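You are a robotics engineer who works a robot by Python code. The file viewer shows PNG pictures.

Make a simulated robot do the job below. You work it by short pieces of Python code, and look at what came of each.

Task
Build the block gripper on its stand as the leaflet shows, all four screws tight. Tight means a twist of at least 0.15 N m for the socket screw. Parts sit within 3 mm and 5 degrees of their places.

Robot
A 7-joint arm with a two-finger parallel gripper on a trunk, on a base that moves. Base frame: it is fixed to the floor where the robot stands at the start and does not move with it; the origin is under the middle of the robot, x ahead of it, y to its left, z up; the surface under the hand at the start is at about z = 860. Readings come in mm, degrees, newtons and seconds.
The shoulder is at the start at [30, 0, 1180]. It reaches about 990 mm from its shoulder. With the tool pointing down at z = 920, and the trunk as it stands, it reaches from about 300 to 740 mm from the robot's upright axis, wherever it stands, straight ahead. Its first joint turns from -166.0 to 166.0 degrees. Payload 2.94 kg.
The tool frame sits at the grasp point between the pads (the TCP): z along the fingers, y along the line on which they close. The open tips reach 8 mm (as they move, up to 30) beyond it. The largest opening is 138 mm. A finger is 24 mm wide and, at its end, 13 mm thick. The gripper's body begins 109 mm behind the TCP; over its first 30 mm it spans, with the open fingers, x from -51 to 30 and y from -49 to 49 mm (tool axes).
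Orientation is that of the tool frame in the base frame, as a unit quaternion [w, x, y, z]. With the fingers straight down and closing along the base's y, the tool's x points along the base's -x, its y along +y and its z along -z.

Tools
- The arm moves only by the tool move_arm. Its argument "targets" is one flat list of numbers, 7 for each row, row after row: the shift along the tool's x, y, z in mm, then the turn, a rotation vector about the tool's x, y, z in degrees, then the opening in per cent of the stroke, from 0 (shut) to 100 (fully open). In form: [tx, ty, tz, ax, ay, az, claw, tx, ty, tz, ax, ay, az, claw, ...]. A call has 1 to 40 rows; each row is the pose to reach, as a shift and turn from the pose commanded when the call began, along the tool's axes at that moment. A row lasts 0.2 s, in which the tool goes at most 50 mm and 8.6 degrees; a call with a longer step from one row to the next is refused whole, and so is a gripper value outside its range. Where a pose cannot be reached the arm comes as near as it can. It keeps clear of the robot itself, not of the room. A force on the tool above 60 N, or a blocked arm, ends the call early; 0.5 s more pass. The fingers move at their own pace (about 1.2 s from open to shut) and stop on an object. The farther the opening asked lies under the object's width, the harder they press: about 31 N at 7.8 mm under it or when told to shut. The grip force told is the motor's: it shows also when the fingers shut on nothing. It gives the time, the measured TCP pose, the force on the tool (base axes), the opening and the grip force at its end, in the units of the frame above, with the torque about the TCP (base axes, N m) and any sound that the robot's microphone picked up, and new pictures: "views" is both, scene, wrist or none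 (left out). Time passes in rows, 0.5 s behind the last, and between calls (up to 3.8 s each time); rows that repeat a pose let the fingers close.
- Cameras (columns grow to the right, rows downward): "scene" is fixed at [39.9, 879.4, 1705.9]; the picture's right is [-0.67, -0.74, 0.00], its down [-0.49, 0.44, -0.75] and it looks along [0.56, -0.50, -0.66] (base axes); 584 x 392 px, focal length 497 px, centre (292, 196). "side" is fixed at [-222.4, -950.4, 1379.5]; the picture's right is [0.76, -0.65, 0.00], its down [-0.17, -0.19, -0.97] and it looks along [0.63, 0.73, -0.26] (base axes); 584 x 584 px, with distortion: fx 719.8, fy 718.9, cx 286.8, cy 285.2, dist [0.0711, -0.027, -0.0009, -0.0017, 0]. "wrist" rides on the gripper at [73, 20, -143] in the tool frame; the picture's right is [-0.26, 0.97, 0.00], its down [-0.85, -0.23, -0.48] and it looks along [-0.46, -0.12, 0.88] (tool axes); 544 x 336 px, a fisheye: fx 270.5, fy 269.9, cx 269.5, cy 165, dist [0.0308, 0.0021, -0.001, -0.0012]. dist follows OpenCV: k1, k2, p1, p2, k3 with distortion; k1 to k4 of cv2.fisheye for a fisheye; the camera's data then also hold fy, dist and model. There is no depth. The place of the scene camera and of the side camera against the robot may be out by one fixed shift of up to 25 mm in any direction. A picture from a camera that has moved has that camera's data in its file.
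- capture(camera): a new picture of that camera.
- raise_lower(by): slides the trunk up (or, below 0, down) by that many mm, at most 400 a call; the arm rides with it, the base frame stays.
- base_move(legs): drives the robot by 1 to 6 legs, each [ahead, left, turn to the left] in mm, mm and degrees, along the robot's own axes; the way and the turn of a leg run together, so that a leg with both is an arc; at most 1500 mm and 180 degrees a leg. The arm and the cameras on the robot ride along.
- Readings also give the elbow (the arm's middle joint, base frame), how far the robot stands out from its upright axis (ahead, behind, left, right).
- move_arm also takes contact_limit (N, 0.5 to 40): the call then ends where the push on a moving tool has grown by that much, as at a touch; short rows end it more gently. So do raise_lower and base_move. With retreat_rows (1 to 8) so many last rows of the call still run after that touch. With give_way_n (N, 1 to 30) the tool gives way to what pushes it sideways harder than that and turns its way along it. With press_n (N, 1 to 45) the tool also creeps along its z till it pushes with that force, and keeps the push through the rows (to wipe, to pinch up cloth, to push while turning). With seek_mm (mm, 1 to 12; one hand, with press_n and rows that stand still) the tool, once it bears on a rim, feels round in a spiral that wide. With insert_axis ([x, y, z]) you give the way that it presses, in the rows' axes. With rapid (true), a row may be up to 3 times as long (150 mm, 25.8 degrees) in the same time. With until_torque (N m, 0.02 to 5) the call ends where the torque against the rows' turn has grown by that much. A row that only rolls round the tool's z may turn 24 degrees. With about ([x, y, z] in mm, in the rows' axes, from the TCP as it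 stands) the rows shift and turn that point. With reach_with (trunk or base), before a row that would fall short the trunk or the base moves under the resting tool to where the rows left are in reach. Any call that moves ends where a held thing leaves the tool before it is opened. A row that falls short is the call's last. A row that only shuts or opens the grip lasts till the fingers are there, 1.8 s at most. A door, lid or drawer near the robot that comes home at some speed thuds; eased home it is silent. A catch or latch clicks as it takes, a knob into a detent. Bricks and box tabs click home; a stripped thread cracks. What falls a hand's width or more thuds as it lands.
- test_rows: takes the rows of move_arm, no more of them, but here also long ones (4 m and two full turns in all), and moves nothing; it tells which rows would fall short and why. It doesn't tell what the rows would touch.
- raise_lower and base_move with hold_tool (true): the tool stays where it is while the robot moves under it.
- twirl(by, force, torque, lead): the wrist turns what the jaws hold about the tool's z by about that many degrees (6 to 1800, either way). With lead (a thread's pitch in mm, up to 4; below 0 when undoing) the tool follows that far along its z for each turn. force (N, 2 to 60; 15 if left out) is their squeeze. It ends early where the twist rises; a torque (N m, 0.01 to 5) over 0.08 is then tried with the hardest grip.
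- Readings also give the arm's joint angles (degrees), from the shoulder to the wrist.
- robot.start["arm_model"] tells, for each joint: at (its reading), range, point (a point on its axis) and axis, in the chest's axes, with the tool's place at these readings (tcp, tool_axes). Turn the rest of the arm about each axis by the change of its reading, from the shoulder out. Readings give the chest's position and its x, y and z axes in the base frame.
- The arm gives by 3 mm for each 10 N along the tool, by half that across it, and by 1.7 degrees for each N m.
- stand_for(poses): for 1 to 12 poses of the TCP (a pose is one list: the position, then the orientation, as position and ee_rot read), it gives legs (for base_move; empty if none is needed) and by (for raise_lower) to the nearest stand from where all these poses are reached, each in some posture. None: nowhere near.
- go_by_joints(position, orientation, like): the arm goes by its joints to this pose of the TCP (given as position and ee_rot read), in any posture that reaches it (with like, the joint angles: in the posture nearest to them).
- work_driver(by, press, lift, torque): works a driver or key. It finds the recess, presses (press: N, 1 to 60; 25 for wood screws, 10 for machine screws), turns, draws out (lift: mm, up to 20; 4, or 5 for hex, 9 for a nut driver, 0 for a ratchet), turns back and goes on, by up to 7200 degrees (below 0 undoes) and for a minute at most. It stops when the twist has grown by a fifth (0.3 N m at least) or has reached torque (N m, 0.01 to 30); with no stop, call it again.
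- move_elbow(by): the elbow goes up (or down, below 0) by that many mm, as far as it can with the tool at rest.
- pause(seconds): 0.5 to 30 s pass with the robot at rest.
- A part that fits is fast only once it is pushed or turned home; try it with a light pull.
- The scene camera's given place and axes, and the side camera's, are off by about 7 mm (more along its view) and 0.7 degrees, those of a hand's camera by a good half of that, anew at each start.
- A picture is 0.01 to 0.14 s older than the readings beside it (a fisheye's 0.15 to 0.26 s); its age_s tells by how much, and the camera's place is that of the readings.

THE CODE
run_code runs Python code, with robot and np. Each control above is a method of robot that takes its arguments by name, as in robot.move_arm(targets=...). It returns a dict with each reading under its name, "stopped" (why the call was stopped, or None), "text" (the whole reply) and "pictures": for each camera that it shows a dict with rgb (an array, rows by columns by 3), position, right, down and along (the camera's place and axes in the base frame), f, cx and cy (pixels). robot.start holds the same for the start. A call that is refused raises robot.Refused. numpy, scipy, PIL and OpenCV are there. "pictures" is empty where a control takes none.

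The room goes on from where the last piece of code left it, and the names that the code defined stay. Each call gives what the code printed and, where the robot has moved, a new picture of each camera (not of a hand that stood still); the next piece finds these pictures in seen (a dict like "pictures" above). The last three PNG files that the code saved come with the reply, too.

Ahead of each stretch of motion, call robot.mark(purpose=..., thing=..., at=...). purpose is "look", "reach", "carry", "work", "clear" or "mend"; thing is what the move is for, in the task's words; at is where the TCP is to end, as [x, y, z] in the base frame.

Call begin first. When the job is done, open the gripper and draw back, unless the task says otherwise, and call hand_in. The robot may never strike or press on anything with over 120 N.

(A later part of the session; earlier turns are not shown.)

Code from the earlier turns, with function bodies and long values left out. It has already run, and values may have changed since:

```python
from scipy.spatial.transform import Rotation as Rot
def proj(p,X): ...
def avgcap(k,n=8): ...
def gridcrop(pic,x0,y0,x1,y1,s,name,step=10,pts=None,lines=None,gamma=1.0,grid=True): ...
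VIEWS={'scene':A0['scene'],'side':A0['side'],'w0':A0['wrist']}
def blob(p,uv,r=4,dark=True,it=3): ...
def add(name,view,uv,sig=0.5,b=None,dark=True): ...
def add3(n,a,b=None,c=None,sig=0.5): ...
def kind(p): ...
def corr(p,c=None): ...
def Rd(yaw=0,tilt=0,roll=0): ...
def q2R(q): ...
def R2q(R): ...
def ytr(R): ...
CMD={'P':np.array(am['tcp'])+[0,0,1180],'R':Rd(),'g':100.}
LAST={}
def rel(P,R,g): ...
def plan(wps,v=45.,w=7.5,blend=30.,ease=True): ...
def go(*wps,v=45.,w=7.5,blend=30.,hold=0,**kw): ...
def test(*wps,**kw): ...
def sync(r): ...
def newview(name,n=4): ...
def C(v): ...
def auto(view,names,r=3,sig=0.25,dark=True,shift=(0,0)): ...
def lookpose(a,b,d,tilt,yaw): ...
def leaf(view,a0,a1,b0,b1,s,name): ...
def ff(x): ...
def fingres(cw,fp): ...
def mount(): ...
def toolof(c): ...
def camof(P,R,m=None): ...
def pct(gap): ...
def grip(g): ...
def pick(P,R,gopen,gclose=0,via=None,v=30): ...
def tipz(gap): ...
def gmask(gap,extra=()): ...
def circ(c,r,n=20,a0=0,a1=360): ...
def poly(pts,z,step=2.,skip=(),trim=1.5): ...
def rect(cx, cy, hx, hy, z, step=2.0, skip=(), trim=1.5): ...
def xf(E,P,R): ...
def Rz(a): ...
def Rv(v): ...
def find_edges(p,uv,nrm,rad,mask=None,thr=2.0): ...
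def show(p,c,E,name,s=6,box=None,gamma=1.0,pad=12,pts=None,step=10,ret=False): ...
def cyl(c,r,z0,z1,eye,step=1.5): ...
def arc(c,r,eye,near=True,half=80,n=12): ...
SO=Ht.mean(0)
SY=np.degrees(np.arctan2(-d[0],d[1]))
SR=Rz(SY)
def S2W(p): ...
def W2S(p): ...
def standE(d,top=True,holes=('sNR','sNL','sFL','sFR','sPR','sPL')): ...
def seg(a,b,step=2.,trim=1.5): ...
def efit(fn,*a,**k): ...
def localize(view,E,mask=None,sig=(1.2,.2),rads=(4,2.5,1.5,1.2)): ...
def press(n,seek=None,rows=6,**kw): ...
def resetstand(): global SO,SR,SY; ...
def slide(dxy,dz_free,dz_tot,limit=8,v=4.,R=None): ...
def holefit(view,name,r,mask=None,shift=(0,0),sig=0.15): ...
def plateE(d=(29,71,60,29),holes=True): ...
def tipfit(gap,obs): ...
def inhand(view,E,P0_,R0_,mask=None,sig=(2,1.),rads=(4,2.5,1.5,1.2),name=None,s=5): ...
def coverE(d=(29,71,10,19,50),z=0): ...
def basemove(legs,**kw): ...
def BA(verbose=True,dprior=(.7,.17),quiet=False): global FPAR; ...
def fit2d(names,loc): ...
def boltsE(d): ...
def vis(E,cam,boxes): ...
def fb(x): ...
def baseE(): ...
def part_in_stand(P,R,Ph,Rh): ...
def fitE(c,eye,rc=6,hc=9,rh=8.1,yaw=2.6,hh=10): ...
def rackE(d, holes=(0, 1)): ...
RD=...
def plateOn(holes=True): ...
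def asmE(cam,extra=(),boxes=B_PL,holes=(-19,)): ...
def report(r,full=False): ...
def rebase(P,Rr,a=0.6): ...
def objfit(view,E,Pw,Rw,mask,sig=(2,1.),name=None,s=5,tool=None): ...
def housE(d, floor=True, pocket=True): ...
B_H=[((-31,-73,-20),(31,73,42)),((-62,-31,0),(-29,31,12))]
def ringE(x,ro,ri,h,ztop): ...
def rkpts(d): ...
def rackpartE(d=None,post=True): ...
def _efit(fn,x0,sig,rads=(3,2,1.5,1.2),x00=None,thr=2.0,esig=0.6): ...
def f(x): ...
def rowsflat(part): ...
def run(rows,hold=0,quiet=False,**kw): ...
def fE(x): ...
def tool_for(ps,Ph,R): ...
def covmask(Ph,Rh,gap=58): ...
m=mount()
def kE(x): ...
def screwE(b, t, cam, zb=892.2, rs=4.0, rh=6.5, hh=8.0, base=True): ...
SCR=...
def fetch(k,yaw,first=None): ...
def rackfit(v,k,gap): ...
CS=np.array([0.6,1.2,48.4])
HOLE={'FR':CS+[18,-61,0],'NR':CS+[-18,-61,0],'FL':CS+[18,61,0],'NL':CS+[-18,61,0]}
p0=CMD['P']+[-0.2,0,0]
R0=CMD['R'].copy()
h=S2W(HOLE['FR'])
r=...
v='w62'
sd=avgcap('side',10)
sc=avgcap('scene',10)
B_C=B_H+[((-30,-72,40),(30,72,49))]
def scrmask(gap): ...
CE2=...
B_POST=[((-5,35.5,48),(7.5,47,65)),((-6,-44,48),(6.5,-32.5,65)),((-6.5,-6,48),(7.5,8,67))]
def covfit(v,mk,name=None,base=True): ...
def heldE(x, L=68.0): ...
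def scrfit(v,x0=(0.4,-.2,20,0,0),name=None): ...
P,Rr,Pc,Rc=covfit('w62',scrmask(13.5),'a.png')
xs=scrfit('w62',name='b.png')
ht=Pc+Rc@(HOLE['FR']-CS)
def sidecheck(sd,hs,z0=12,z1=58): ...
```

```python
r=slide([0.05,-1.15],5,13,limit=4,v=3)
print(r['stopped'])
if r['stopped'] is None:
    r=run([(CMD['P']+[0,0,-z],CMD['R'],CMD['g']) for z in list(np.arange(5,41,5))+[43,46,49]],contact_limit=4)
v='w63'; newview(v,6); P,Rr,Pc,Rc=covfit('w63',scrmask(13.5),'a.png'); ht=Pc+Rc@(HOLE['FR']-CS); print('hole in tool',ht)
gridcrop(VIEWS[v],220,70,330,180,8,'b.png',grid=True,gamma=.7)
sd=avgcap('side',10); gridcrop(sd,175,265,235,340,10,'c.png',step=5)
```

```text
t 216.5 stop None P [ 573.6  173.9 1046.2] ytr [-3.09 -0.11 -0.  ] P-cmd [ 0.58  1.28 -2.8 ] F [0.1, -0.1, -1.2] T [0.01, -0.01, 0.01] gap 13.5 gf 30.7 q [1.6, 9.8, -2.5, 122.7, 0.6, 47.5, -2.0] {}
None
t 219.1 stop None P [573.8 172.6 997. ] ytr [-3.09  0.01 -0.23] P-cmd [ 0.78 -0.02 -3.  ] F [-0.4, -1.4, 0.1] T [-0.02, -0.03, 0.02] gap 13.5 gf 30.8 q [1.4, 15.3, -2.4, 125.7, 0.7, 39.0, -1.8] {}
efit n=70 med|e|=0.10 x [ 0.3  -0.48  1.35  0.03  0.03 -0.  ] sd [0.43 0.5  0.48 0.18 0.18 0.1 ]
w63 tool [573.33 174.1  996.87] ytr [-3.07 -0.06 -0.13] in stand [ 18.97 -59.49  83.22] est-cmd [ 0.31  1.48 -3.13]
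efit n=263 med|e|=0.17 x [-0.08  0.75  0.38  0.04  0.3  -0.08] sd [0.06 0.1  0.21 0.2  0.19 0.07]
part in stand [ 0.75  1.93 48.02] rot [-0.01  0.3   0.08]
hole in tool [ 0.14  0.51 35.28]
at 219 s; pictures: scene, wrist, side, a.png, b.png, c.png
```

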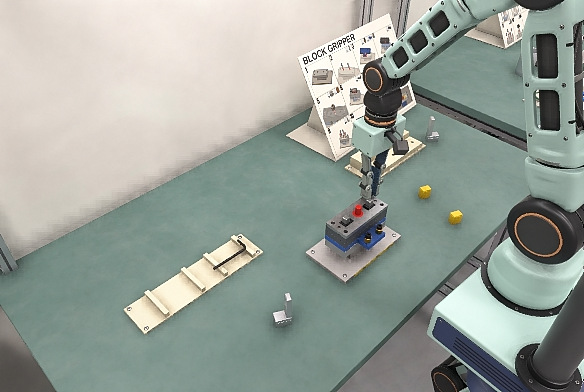

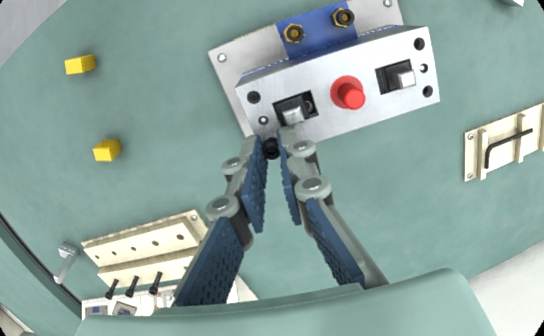

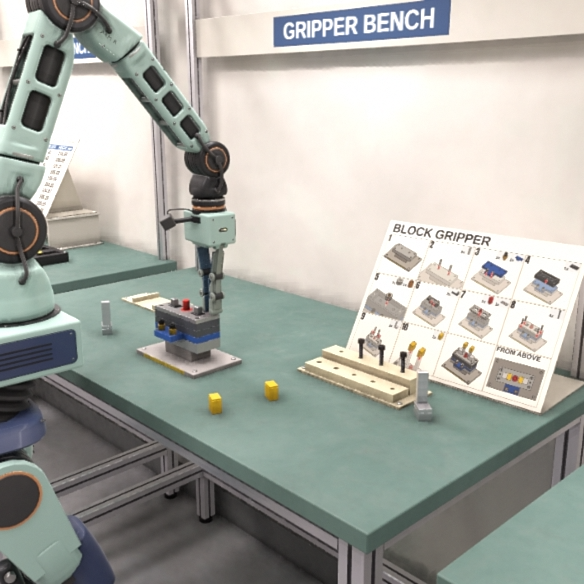

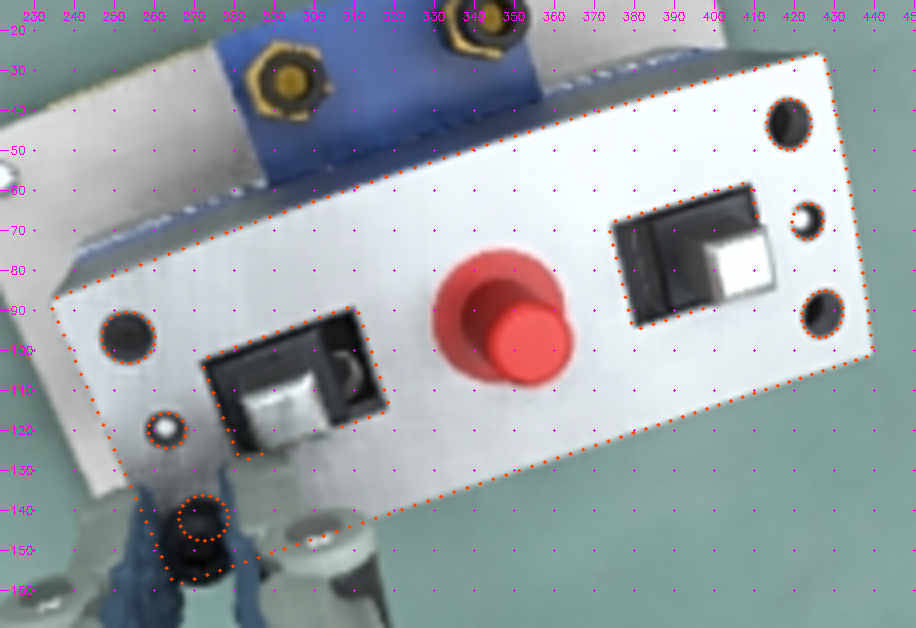

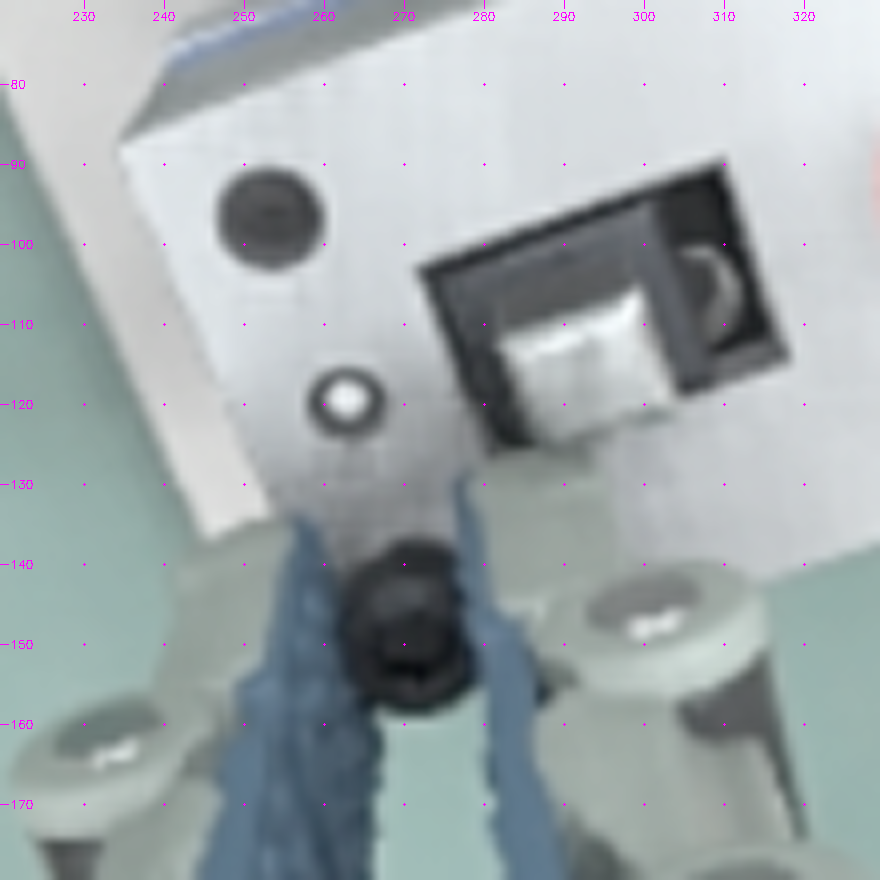

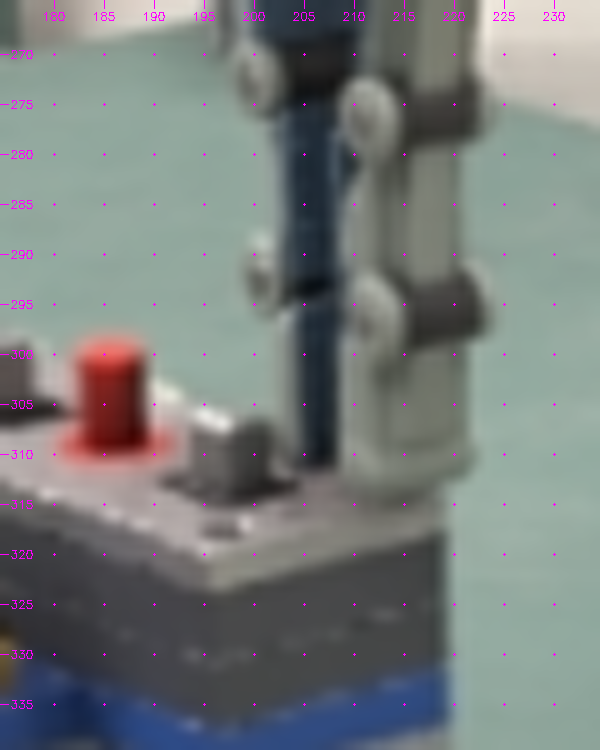

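```python
r=run([(CMD['P']+[0,0.2,-z],CMD['R'],CMD['g']) for z in (1.2,2.4,3.6,4.6)],contact_limit=3,hold=2)
v='w64'; newview(v,6); P,Rr,Pc,Rc=covfit('w64',scrmask(13.5)); ht=Pc+Rc@(HOLE['FR']-CS); print('hole in tool',ht); xs=scrfit('w64',name='b.png')
```

```text
t 220.3 stop stopped in row 3: the force on the tool changed by as much as was asked; the commanded pose now lies on the row's line, as far along as the tool got P [572.6 173.  994.8] ytr [-3.09 -0.    0.  ] P-cmd [-0.42  0.18  0.  ] F [0.2, -0.2, 0.6] T [-0.02, -0.02, 0.01] gap 13.5 gf 31.0 q [1.7, 15.6, -2.3, 125.6, 1.0, 38.9, -2.3] {}
efit n=69 med|e|=0.08 x [-0.08 -0.28 -0.18 -0.03  0.    0.08] sd [0.42 0.49 0.47 0.18 0.18 0.09]
w64 tool [573.56 172.79 994.02] ytr [-3.03 -0.07  0.04] in stand [ 19.14 -60.81  80.37] est-cmd [ 0.53 -0.03 -0.78]
efit n=264 med|e|=0.18 x [-0.22 -0.2   0.35  0.03  0.23  0.06] sd [0.06 0.1  0.21 0.2  0.19 0.07]
part in stand [ 0.8   0.98 48.05] rot [-0.01  0.24 -0.06]
hole in tool [ 0.45  0.7  32.39]
efit n=57 med|e|=0.18 x [ 0.52 -0.4  20.   -0.2   0.42] sd [0.26 0.18 0.49 0.76 0.4 ]
at 220 s; pictures: scene, wrist, side, b.png
```

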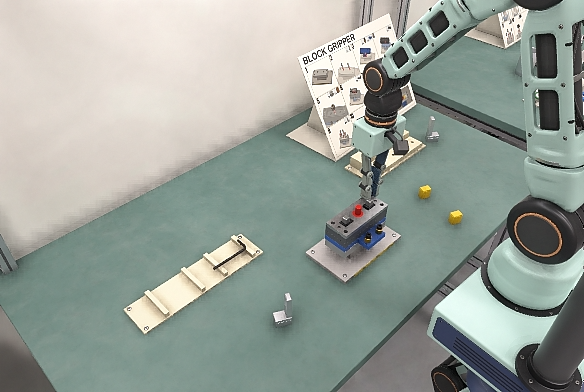

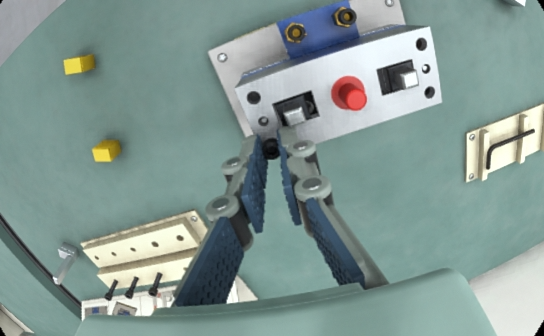

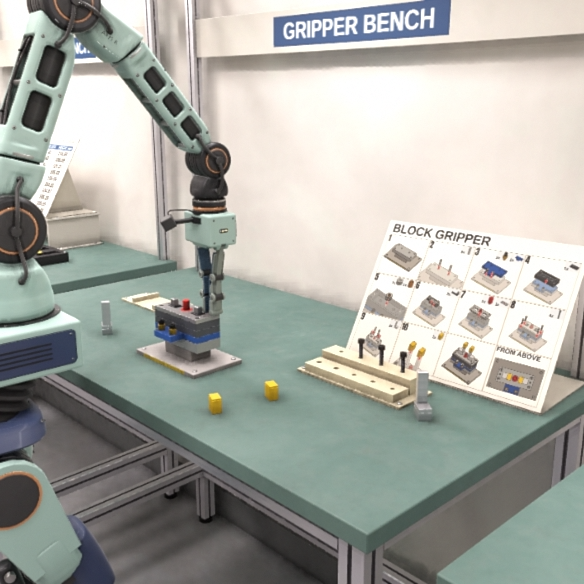

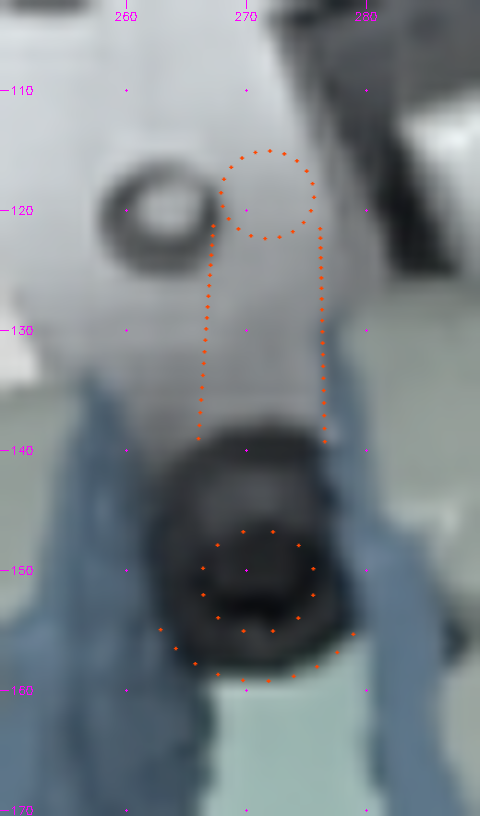

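```python
def strokes(n,y0,span=88,gc=9,go_=20,dz=0.,lead=0.,tq=0.15,first_closed=True,**kw):
    p=CMD['P']+[0,0,-dz]; rows=[]
    if dz: rows.append((p.copy(),CMD['R'],CMD['g']))
    for i in range(n):
        if i or not first_closed: rows.append((p.copy(),Rd(y0),pct(gc)))
        g=pct(gc) if (i or not first_closed) else CMD['g']
        rows+=[(p.copy(),Rd(y0-span*k/4),g) for k in(1,2,3,4)]
        rows.append((p.copy(),Rd(y0-span),pct(go_)))
        rows+=[(p.copy(),Rd(y0-span*k/4),pct(go_)) for k in(3,2,1,0)]
    assert len(rows)<=40
    t0=LAST['r']['clock']; r=robot.move_arm(targets=rowsflat(rows),until_torque=tq,**kw)
    if r['stopped'] is None: CMD['P'],CMD['R'],CMD['g']=rows[-1]
    report(r); print('took',r['clock']-t0); return r,rows
print(ytr(CMD['R']),CMD['P'])
CMD['R']=Rd(ytr(CMD['R'])[0]); Y0=ytr(CMD['R'])[0]
robot.mark(purpose='work',thing='socket screw',at=list(CMD['P']))
r,rows=strokes(4,Y0,dz=0.6)
v='w65'; newview(v,6); P,Rr,Pc,Rc=covfit('w65',scrmask(20)); ht=Pc+Rc@(HOLE['FR']-CS); print('hole in tool',ht)
gridcrop(VIEWS[v],230,100,320,180,10,'b.png',grid=True,gamma=.6)
sd=avgcap('side',10); gridcrop(sd,175,265,235,340,10,'c.png',step=5)
```

```text
[-3.36 -0.    0.  ] [573.02 172.82 994.8 ]
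t 231.3 stop None P [572.9 173.4 994.6] ytr [-2.98  0.12 -0.11] P-cmd [-0.12  0.58  0.4 ] F [0.2, 0.0, 0.5] T [0.0, -0.01, 0.02] gap 19.0 gf 0.1 q [2.2, 15.5, -1.7, 125.7, 0.7, 38.7, -2.0] {}
took 11.0
efit n=62 med|e|=0.18 x [-1.34  2.51 -0.44  0.15  0.06 -0.15] sd [0.44 0.52 0.58 0.18 0.19 0.19]
w65 tool [572.2  174.83 993.09] ytr [-3.15  0.05  0.24] in stand [ 17.88 -58.71  79.44] est-cmd [-0.82  2.01 -1.11]
efit n=148 med|e|=0.31 x [ 1.9   0.3  -0.28 -0.06 -0.05 -0.31] sd [0.12 0.1  0.26 0.22 0.24 0.12]
part in stand [-1.26  1.69 48.68] rot [ 0.06 -0.06  0.31]
hole in tool [ 0.78 -0.71 30.79]
at 231 s; pictures: scene, wrist, side, b.png, c.png
```

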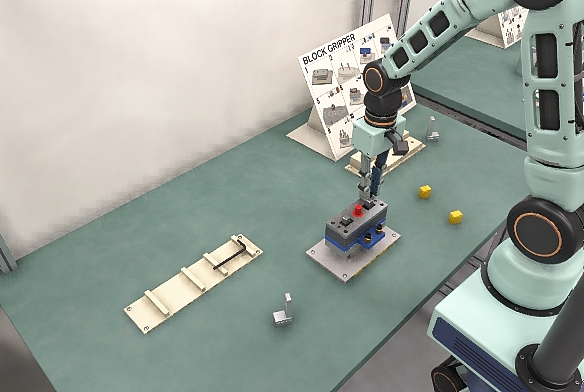

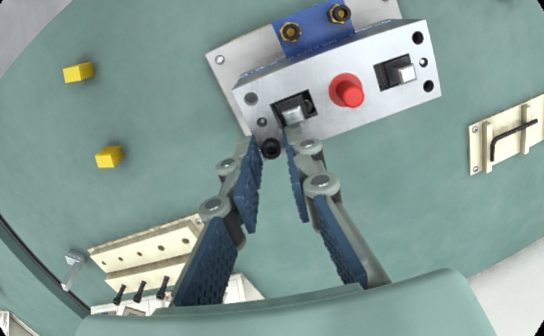

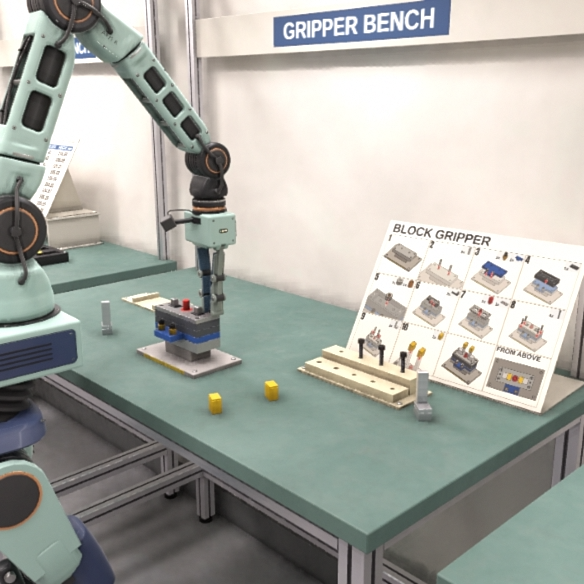

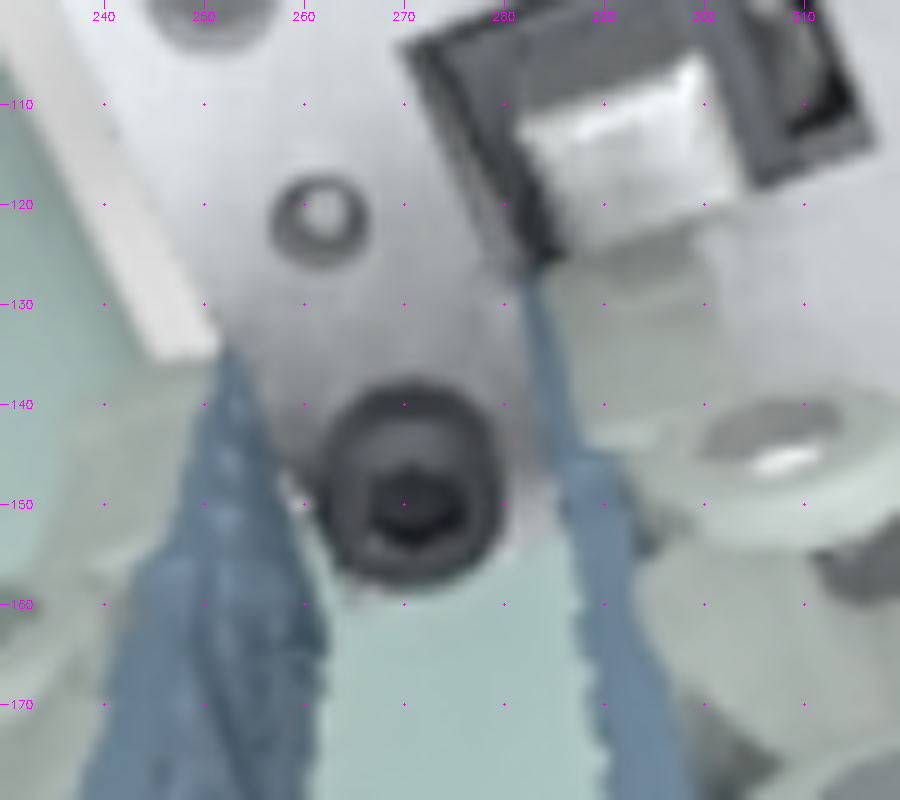

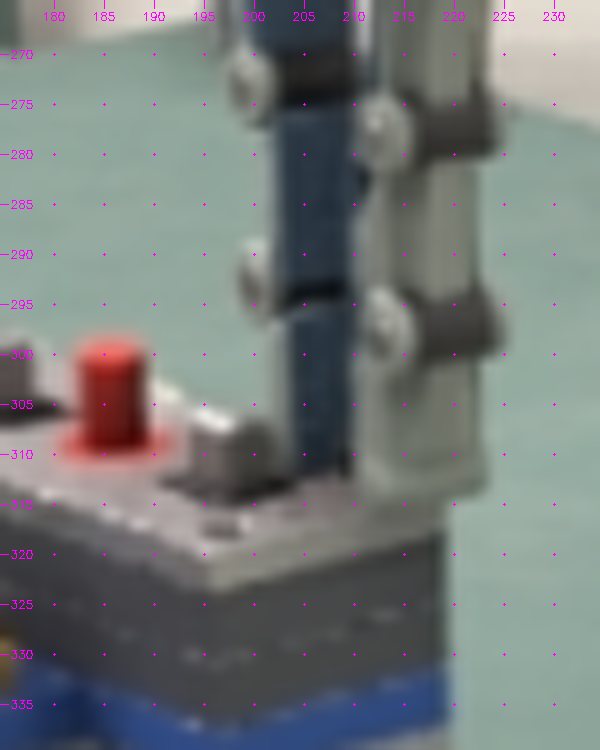

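```python
v='w66'; newview(v,8); P,Rr,Pc,Rc=covfit('w66',scrmask(20),'a.png'); ht=Pc+Rc@(HOLE['FR']-CS); print('hole in tool',ht)
def headE(x,full=True):
    t=np.array(x[:3]); e=m['position']
    return np.vstack([arc(t,6.3,e,False,100,16),arc(t+[0,0,8],6.45,e,True,80,12)])
def headfit(v,x0,sig=(.3,.3,1.5),name=None):
    p=VIEWS[v]; x=efit(lambda x:[(p,m,headE(x),None)],x0,sig,(2.5,1.5,1.2))
    if name: show(p,m,headE(x),name,s=14,gamma=.6)
    return x
xh=headfit('w66',[ht[0],ht[1],21],name='b.png'); print('head bottom above cover',ht[2]-xh[2]-8)
print(VIEWS['w66'].get('age_s'))
```

```text
efit n=61 med|e|=0.22 x [-1.34  2.47 -0.38  0.15  0.06 -0.17] sd [0.44 0.52 0.58 0.18 0.19 0.19]
w66 tool [572.21 174.8  993.14] ytr [-3.17  0.05  0.23] in stand [ 17.88 -58.74  79.49] est-cmd [-0.81  1.98 -1.06]
efit n=137 med|e|=0.32 x [ 1.83  0.29 -0.39 -0.07 -0.06 -0.26] sd [0.13 0.1  0.28 0.22 0.24 0.13]
part in stand [-1.19  1.67 48.79] rot [ 0.07 -0.07  0.26]
hole in tool [ 0.77 -0.71 30.75]
efit n=28 med|e|=0.13 x [ 0.68 -0.71 20.11] sd [0.26 0.14 0.62]
head bottom above cover 2.642587524601023
0.214
at 231 s; pictures: a.png, b.png
```

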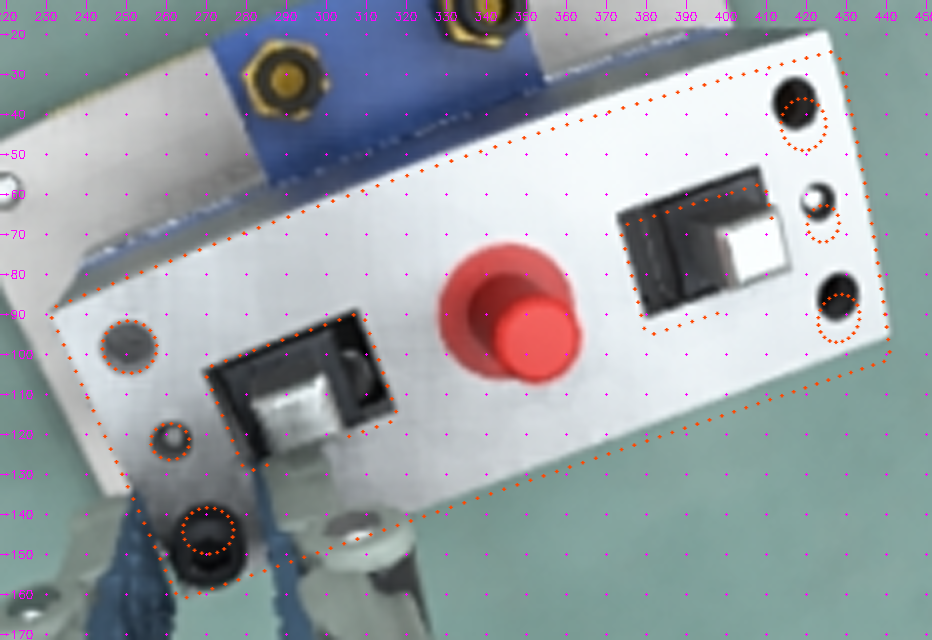

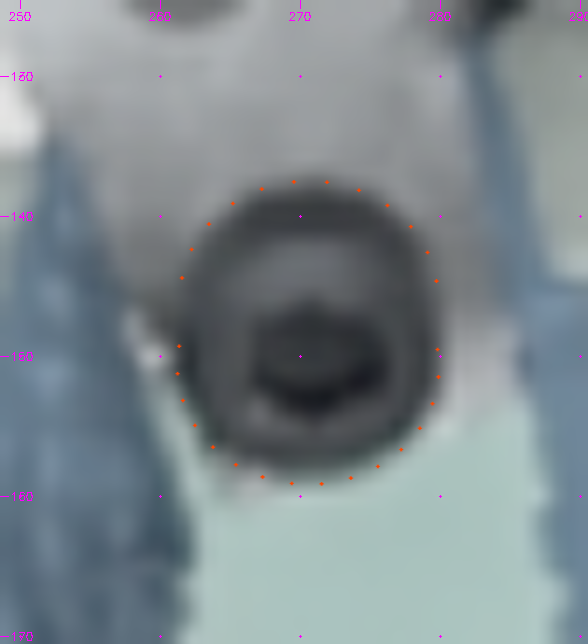

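```python
def covfit2(v,mk,dyaw=0.,name=None,sig=(1.5,1.5,1.,.15,.15,1.)):
    p=VIEWS[v]; P,Rr=toolof(corr(p)); Rr=Rz(dyaw)@Rr; cam=camof(P,Rr); p['tool']=(P,Rr); p['cam']=cam
    E=CE2.copy(); E[:,:3]+=CS; E=vis(E,cam,B_POST); E[:,:3]-=CS
    return objfit(v,E,S2W(CS),SR,mk,sig=list(sig),name=name,s=4)
Pc,Rc=covfit2('w66',scrmask(20),-1.8,'a.png'); ht=Pc+Rc@(HOLE['FR']-CS); print('hole in tool',ht)
xh=headfit('w66',[ht[0],ht[1],21],name='b.png'); print('head bottom above cover',ht[2]-xh[2]-8)
Pc,Rc=covfit2('w64',scrmask(13.5)); ht=Pc+Rc@(HOLE['FR']-CS); print('w64 hole in tool',ht)
```

```text
efit n=262 med|e|=0.16 x [ 0.2  -1.23  0.54  0.02  0.08 -0.59] sd [0.06 0.1  0.19 0.14 0.13 0.06]
hole in tool [ 0.36  0.39 32.03]
efit n=28 med|e|=0.23 x [ 0.51 -0.41 20.33] sd [0.26 0.16 0.64]
head bottom above cover 3.7037478632823237
efit n=264 med|e|=0.19 x [-0.37  0.17  0.19  0.01  0.11  0.14] sd [0.06 0.1  0.19 0.14 0.13 0.06]
w64 hole in tool [ 0.44  0.73 32.37]
at 231 s; pictures: a.png, b.png
```

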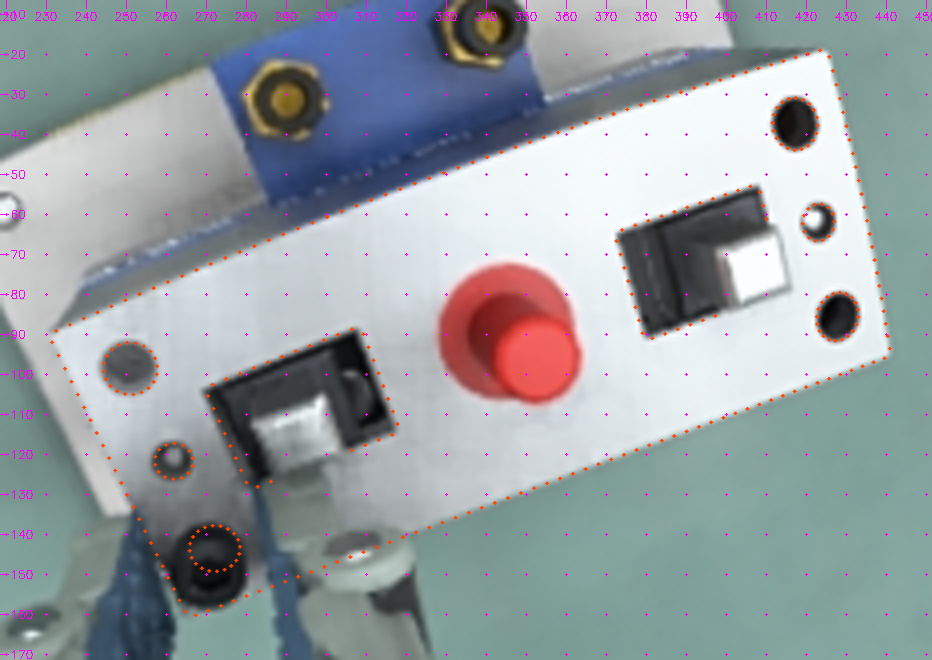

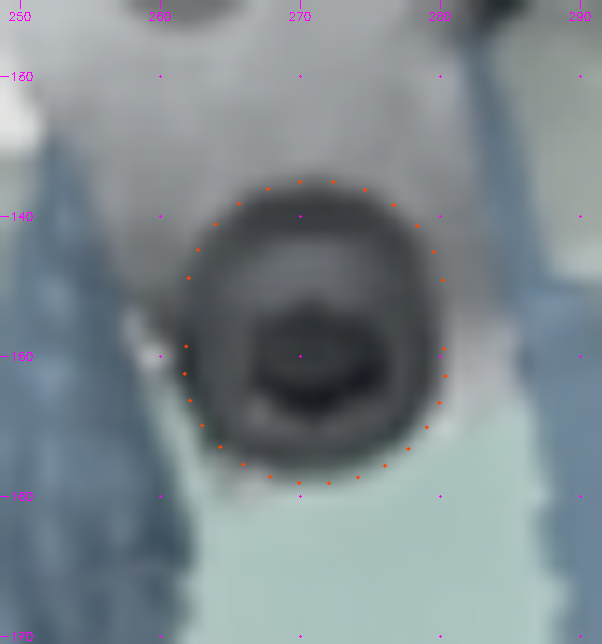

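```python
r,rows=strokes(4,Y0,first_closed=False)
if r['stopped'] is None: r=run([grip(pct(9))],hold=0)
v='w67'; newview(v,8)
Pc,Rc=covfit2(v,scrmask(13.5),0,'a.png'); ht=Pc+Rc@(HOLE['FR']-CS); print('hole in tool',ht)
xh=headfit(v,[.5,-.4,21],name='b.png'); print('head bottom above cover',ht[2]-xh[2]-8)
xh=headfit('w64',[.5,-.4,21],name='c.png')
```

```text
t 242.6 stop None P [572.8 172.9 994.9] ytr [-2.98  0.23 -0.11] P-cmd [-0.22  0.08  0.7 ] F [-0.3, 0.3, 0.5] T [0.0, 0.04, 0.02] gap 19.0 gf 0.0 q [2.5, 15.5, -1.4, 125.7, 0.5, 38.6, -1.9] {}
took 11.299999999999983
t 243.3 stop None P [573.4 174.  994. ] ytr [-3.55  0.23  0.01] P-cmd [ 0.38  1.18 -0.2 ] F [0.5, -0.2, -0.5] T [0.04, 0.03, -0.02] gap 13.3 gf 15.9 q [2.4, 15.6, -1.5, 125.8, 0.6, 38.4, -1.5] {'mean force': [0.27, 0.1, -0.1]}
efit n=261 med|e|=0.15 x [ 0.86  0.19 -0.27 -0.01  0.12  0.02] sd [0.06 0.1  0.18 0.14 0.13 0.06]
hole in tool [ 0.73  0.91 31.43]
efit n=25 med|e|=0.24 x [ 0.58 -0.52 21.59] sd [0.26 0.16 0.66]
head bottom above cover 1.8376240281308291
efit n=23 med|e|=0.15 x [ 0.42 -0.44 20.1 ] sd [0.26 0.17 0.62]
at 243 s; pictures: scene, wrist, side, a.png, b.png, c.png
```

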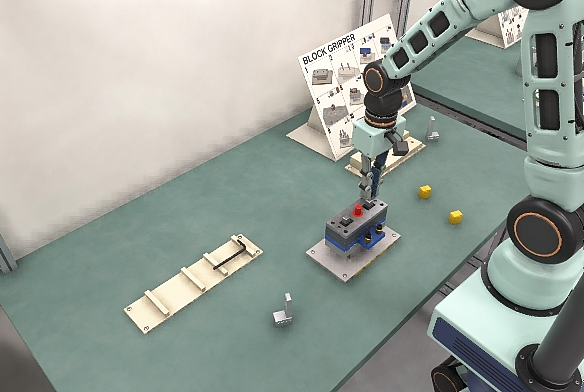

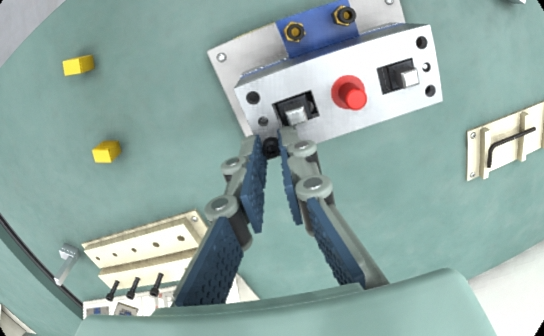

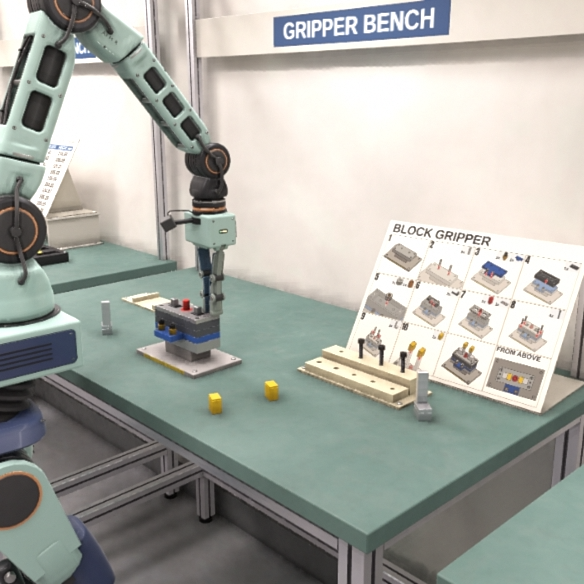

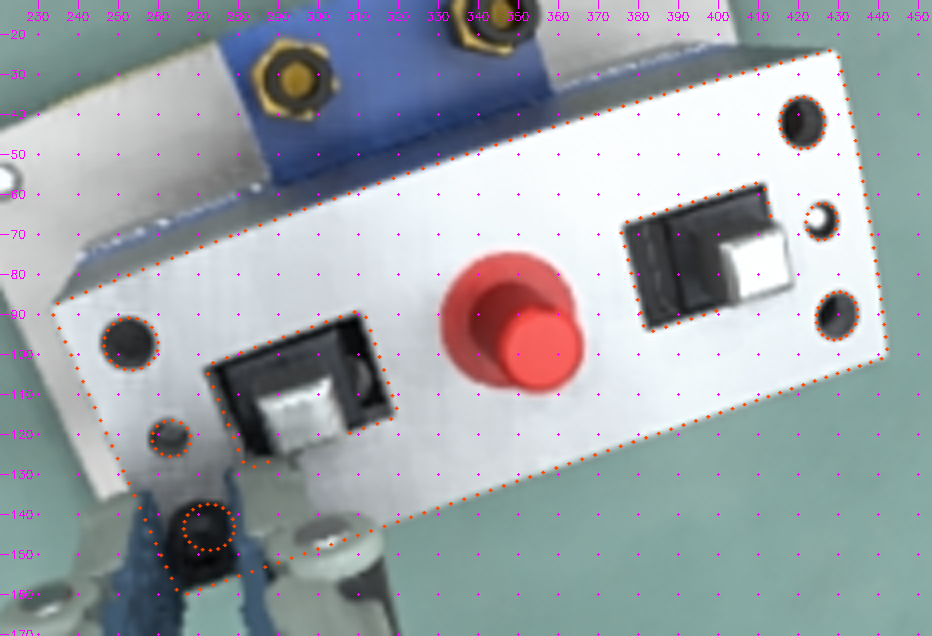

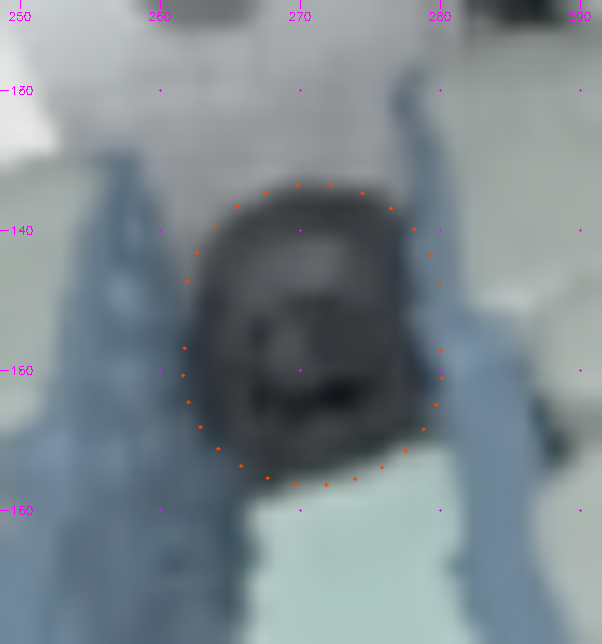

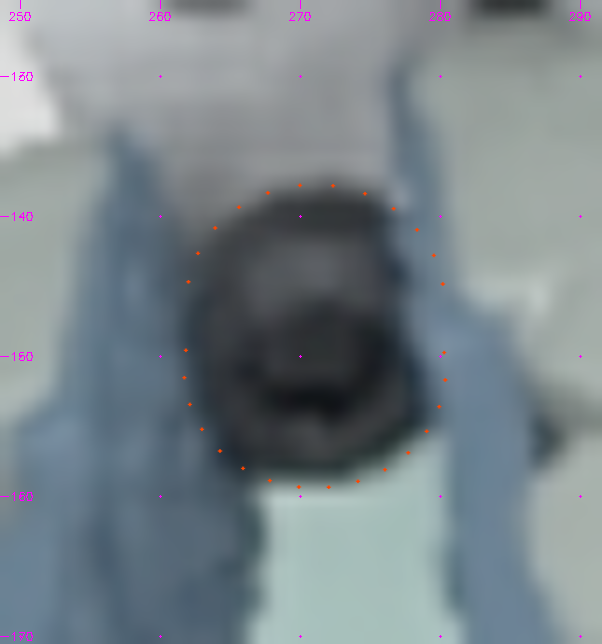

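```python
r,rows=strokes(4,Y0,first_closed=True,tq=0.1)
if r['stopped'] is None:
    r,rows=strokes(4,Y0,first_closed=False,tq=0.1)
print(r['text'])
```

```text
t 254.3 stop None P [573.7 173.3 995.3] ytr [-2.98 -0.01  0.23] P-cmd [0.68 0.48 1.1 ] F [1.9, -0.2, 0.5] T [0.03, -0.05, -0.05] gap 19.5 gf 0.9 q [3.0, 15.5, -1.2, 125.7, 0.8, 38.8, -2.4] {}
took 11.0
t 265.6 stop None P [574.  173.5 995.1] ytr [-2.86 -0.    0.  ] P-cmd [0.98 0.68 0.9 ] F [-0.3, -0.8, 0.6] T [0.02, 0.04, -0.02] gap 19.1 gf 0.0 q [3.0, 15.5, -1.0, 125.6, 0.5, 38.8, -2.2] {}
took 11.300000000000011
clock: 265.6
position: [574.0, 173.5, 995.1]
ee_rot: [0.0, 0.025, 1.0, 0.0]
force: [-0.3, -0.8, 0.6]
torque: [0.02, 0.04, -0.02]
finger_gap: 19.1
grip_force: 0.0
joint angles: [3.0, 15.5, -1.0, 125.6, 0.5, 38.8, -2.2]
elbow: [327.2, 192.4, 1514.4]
joints allow a turn about the tool's z of: [230.0, -230.0]
trunk travel left (down, up): [-401.0, 53.0]
robot x, y, heading: [168.0, 203.8, -0.6]
stands out: [456.0, 283.0, 283.0, 283.0]
chest position: [168.4, 202.2, 1180.4]
chest axes: [[0.9999, -0.0115, -0.0001], [0.0115, 0.9999, -0.0001], [0.0001, 0.0001, 1.0]]
at 266 s; pictures: scene, wrist, side
```

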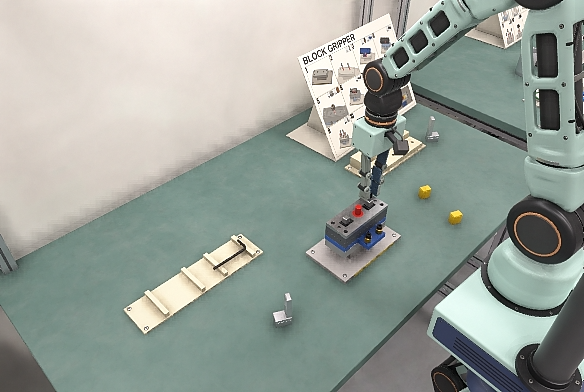

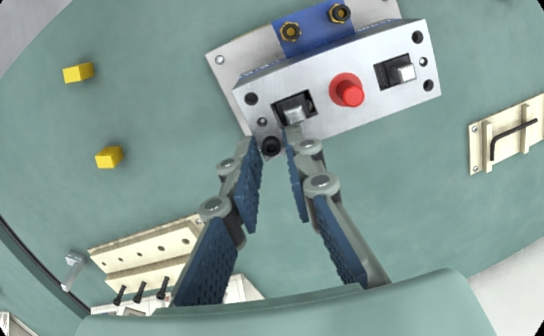

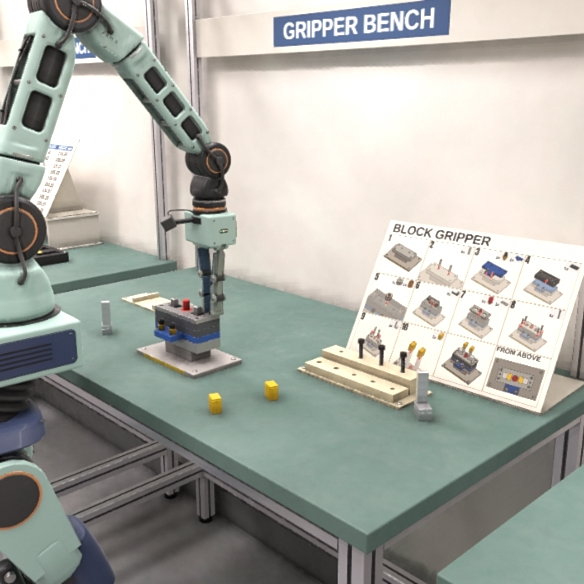

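```python
v='w68'; newview(v,8)
Pc,Rc=covfit2(v,scrmask(20),-2.3,'a.png'); ht=Pc+Rc@(HOLE['FR']-CS); print('hole in tool',ht)
xh=headfit(v,[ht[0]-.1,ht[1]-1.2,23],sig=(.15,.4,1.5),name='b.png'); print('head bottom above cover',ht[2]-xh[2]-8)
for vv,dy,g in (('w64',0,13.5),('w66',-2.3,20),('w67',0,13.5)):
    Pc_,Rc_=covfit2(vv,scrmask(g),dy); h_=Pc_+Rc_@(HOLE['FR']-CS); x_=headfit(vv,[h_[0]-.1,h_[1]-1.2,21],sig=(.15,.4,1.5)); print(vv,h_,h_[2]-x_[2]-8)
```

```text
efit n=264 med|e|=0.18 x [ 0.33 -0.22  0.85  0.02  0.1  -0.39] sd [0.06 0.1  0.19 0.14 0.13 0.06]
hole in tool [ 0.39  0.59 32.32]
efit n=27 med|e|=0.10 x [ 0.33 -0.64 24.69] sd [0.14 0.15 0.45]
head bottom above cover -0.37471938820373296
efit n=264 med|e|=0.19 x [-0.37  0.17  0.19  0.01  0.11  0.14] sd [0.06 0.1  0.19 0.14 0.13 0.06]
efit n=23 med|e|=0.14 x [ 0.32 -0.49 20.3 ] sd [0.14 0.17 0.43]
w64 [ 0.44  0.73 32.37] 4.069942651876946
efit n=262 med|e|=0.15 x [-0.32 -1.    0.53  0.02  0.08 -0.1 ] sd [0.06 0.1  0.19 0.14 0.13 0.06]
efit n=28 med|e|=0.14 x [ 0.26 -0.82 20.99] sd [0.14 0.14 0.42]
w66 [ 0.36  0.38 32.03] 3.0378489367052524
efit n=261 med|e|=0.15 x [ 0.86  0.19 -0.27 -0.01  0.12  0.02] sd [0.06 0.1  0.18 0.14 0.13 0.06]
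efit n=25 med|e|=0.23 x [ 0.65 -0.5  21.46] sd [0.14 0.17 0.47]
w67 [ 0.73  0.91 31.43] 1.966801711533133
at 266 s; pictures: a.png, b.png
```

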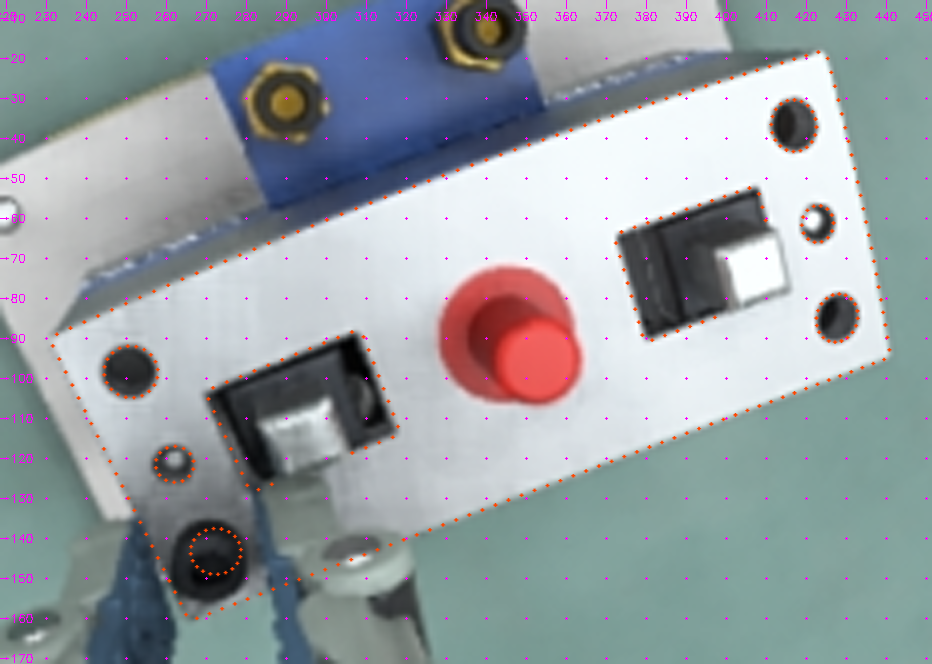

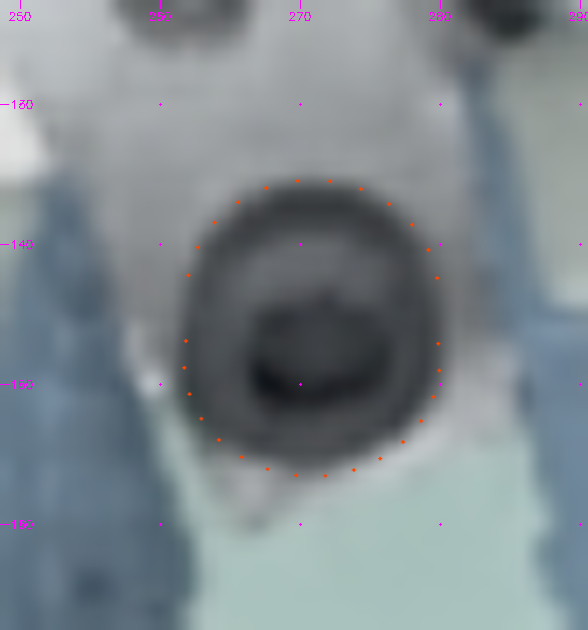

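```python
def tighten(y0,span=88,tq=0.22,step=6.,close=True):
    p=CMD['P'].copy()
    if close: r=run([(p,CMD['R'],0.)],hold=1)
    ys=ytr(CMD['R'])[0]; ye=y0-span; n=int(np.ceil((ys-ye)/step))
    rows=[(p,Rd(y),0.) for y in np.linspace(ys,ye,n+1)[1:]]
    r=robot.move_arm(targets=rowsflat(rows),until_torque=tq)
    if r['stopped'] is None: CMD['P'],CMD['R'],CMD['g']=rows[-1]
    else: CMD['P']=np.array(r['position']); CMD['R']=q2R(r['ee_rot']); CMD['g']=0.
    report(r); return r
r=tighten(Y0)
v='w69'; newview(v,8); gridcrop(VIEWS[v],240,120,305,175,12,'b.png',grid=True,gamma=.55)
```

```text
t 266.5 stop None P [574.1 173.8 995. ] ytr [-3.32 -0.    0.11] P-cmd [1.08 0.98 0.8 ] F [-0.2, 0.1, 0.1] T [0.0, 0.03, -0.01] gap 13.1 gf 30.6 q [2.9, 15.6, -1.1, 125.6, 0.6, 38.8, -1.8] {'mean force': [-0.2, 0.21, 0.18]}
t 269.9 stop None P [571.9 172.4 994.8] ytr [-91.46   0.16   0.  ] P-cmd [-1.12 -0.42  0.6 ] F [-2.5, -3.1, 0.0] T [-0.05, -0.01, 0.01] gap 13.1 gf 30.7 q [-12.2, 16.3, -17.7, 125.7, 7.4, 39.1, 80.2] {}
at 270 s; pictures: scene, wrist, side, b.png
```

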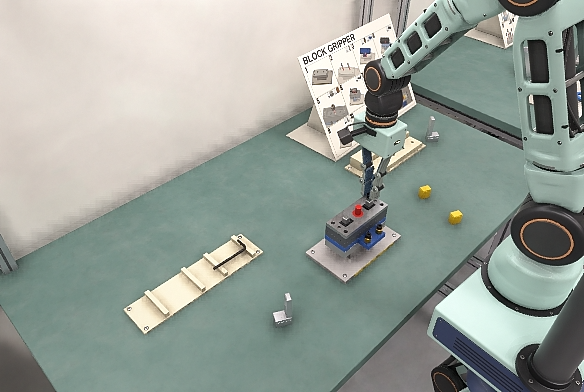

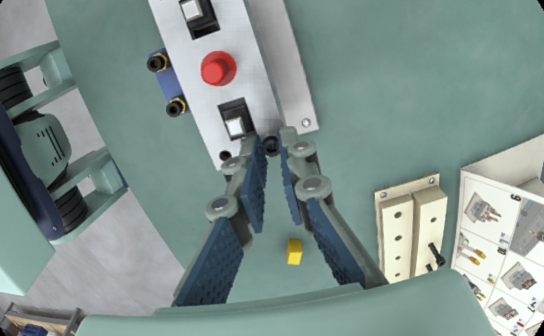

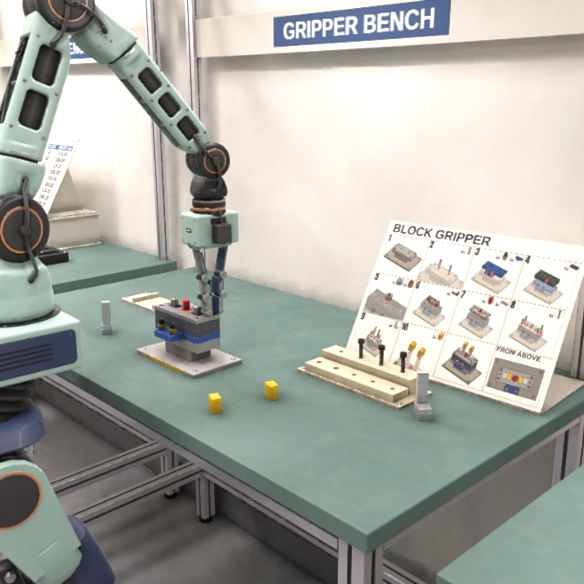

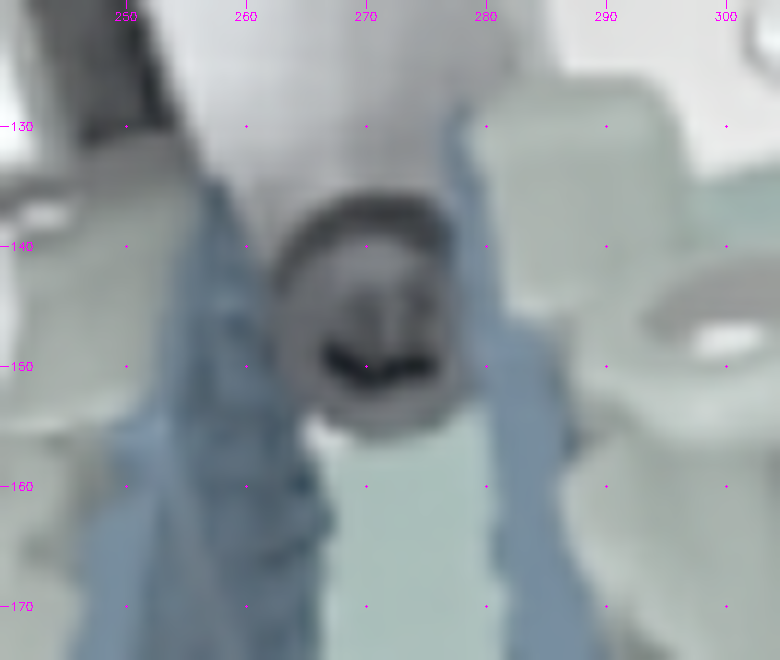

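```python
PW=CMD['P'].copy()
def back(y0,span=88,g=20):
    ys=ytr(CMD['R'])[0]; n=max(1,int(np.ceil(abs(y0-ys)/23)))
    rows=([(CMD['P'].copy(),CMD['R'],pct(g))] if CMD['g']<pct(g)-2 else [])+[(CMD['P'].copy(),Rd(y),pct(g)) for y in np.linspace(ys,y0,n+1)[1:]]
    return run(rows)
r=back(Y0)
r=robot.twirl(by=88,force=18,torque=0.22,lead=1.25); report(r); print(r['text'])
```

```text
t 272.0 stop None P [572.8 171.9 995.7] ytr [-3.32 -0.11 -0.23] P-cmd [-0.22 -0.92  1.5 ] F [0.0, -0.1, -0.3] T [-0.04, 0.02, 0.03] gap 19.2 gf 0.0 q [2.7, 15.6, -1.2, 125.5, 0.2, 39.0, -1.4] {}
t 278.2 stop None P [572.7 171.5 995.3] ytr [-91.3    0.32   0.  ] P-cmd [-0.32 -1.32  1.1 ] F [0.2, 0.0, 0.2] T [0.02, -0.01, 0.0] gap 18.8 gf 0.1 q [-12.1, 16.2, -17.7, 125.8, 7.4, 39.0, 80.0] {'mean force': [-0.26, 0.22, 0.34], 'fingers rolled': 88.0, 'strokes': 2}
clock: 278.2
position: [572.7, 171.5, 995.3]
ee_rot: [0.002, 0.715, 0.699, -0.002]
force: [0.2, 0.0, 0.2]
mean force: [-0.26, 0.22, 0.34]
torque: [0.02, -0.01, 0.0]
finger_gap: 18.8
grip_force: 0.1
joint angles: [-12.1, 16.2, -17.7, 125.8, 7.4, 39.0, 80.0]
elbow: [329.1, 218.8, 1517.1]
trunk travel left (down, up): [-401.0, 53.0]
robot x, y, heading: [168.0, 203.8, -0.6]
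stands out: [452.0, 283.0, 283.0, 283.0]
chest position: [168.3, 202.1, 1180.4]
chest axes: [[0.9999, -0.0115, 0.0], [0.0115, 0.9999, 0.0], [0.0, 0.0, 1.0]]
fingers rolled: 88.0
strokes: 2
at 278 s; pictures: scene, wrist, side
```

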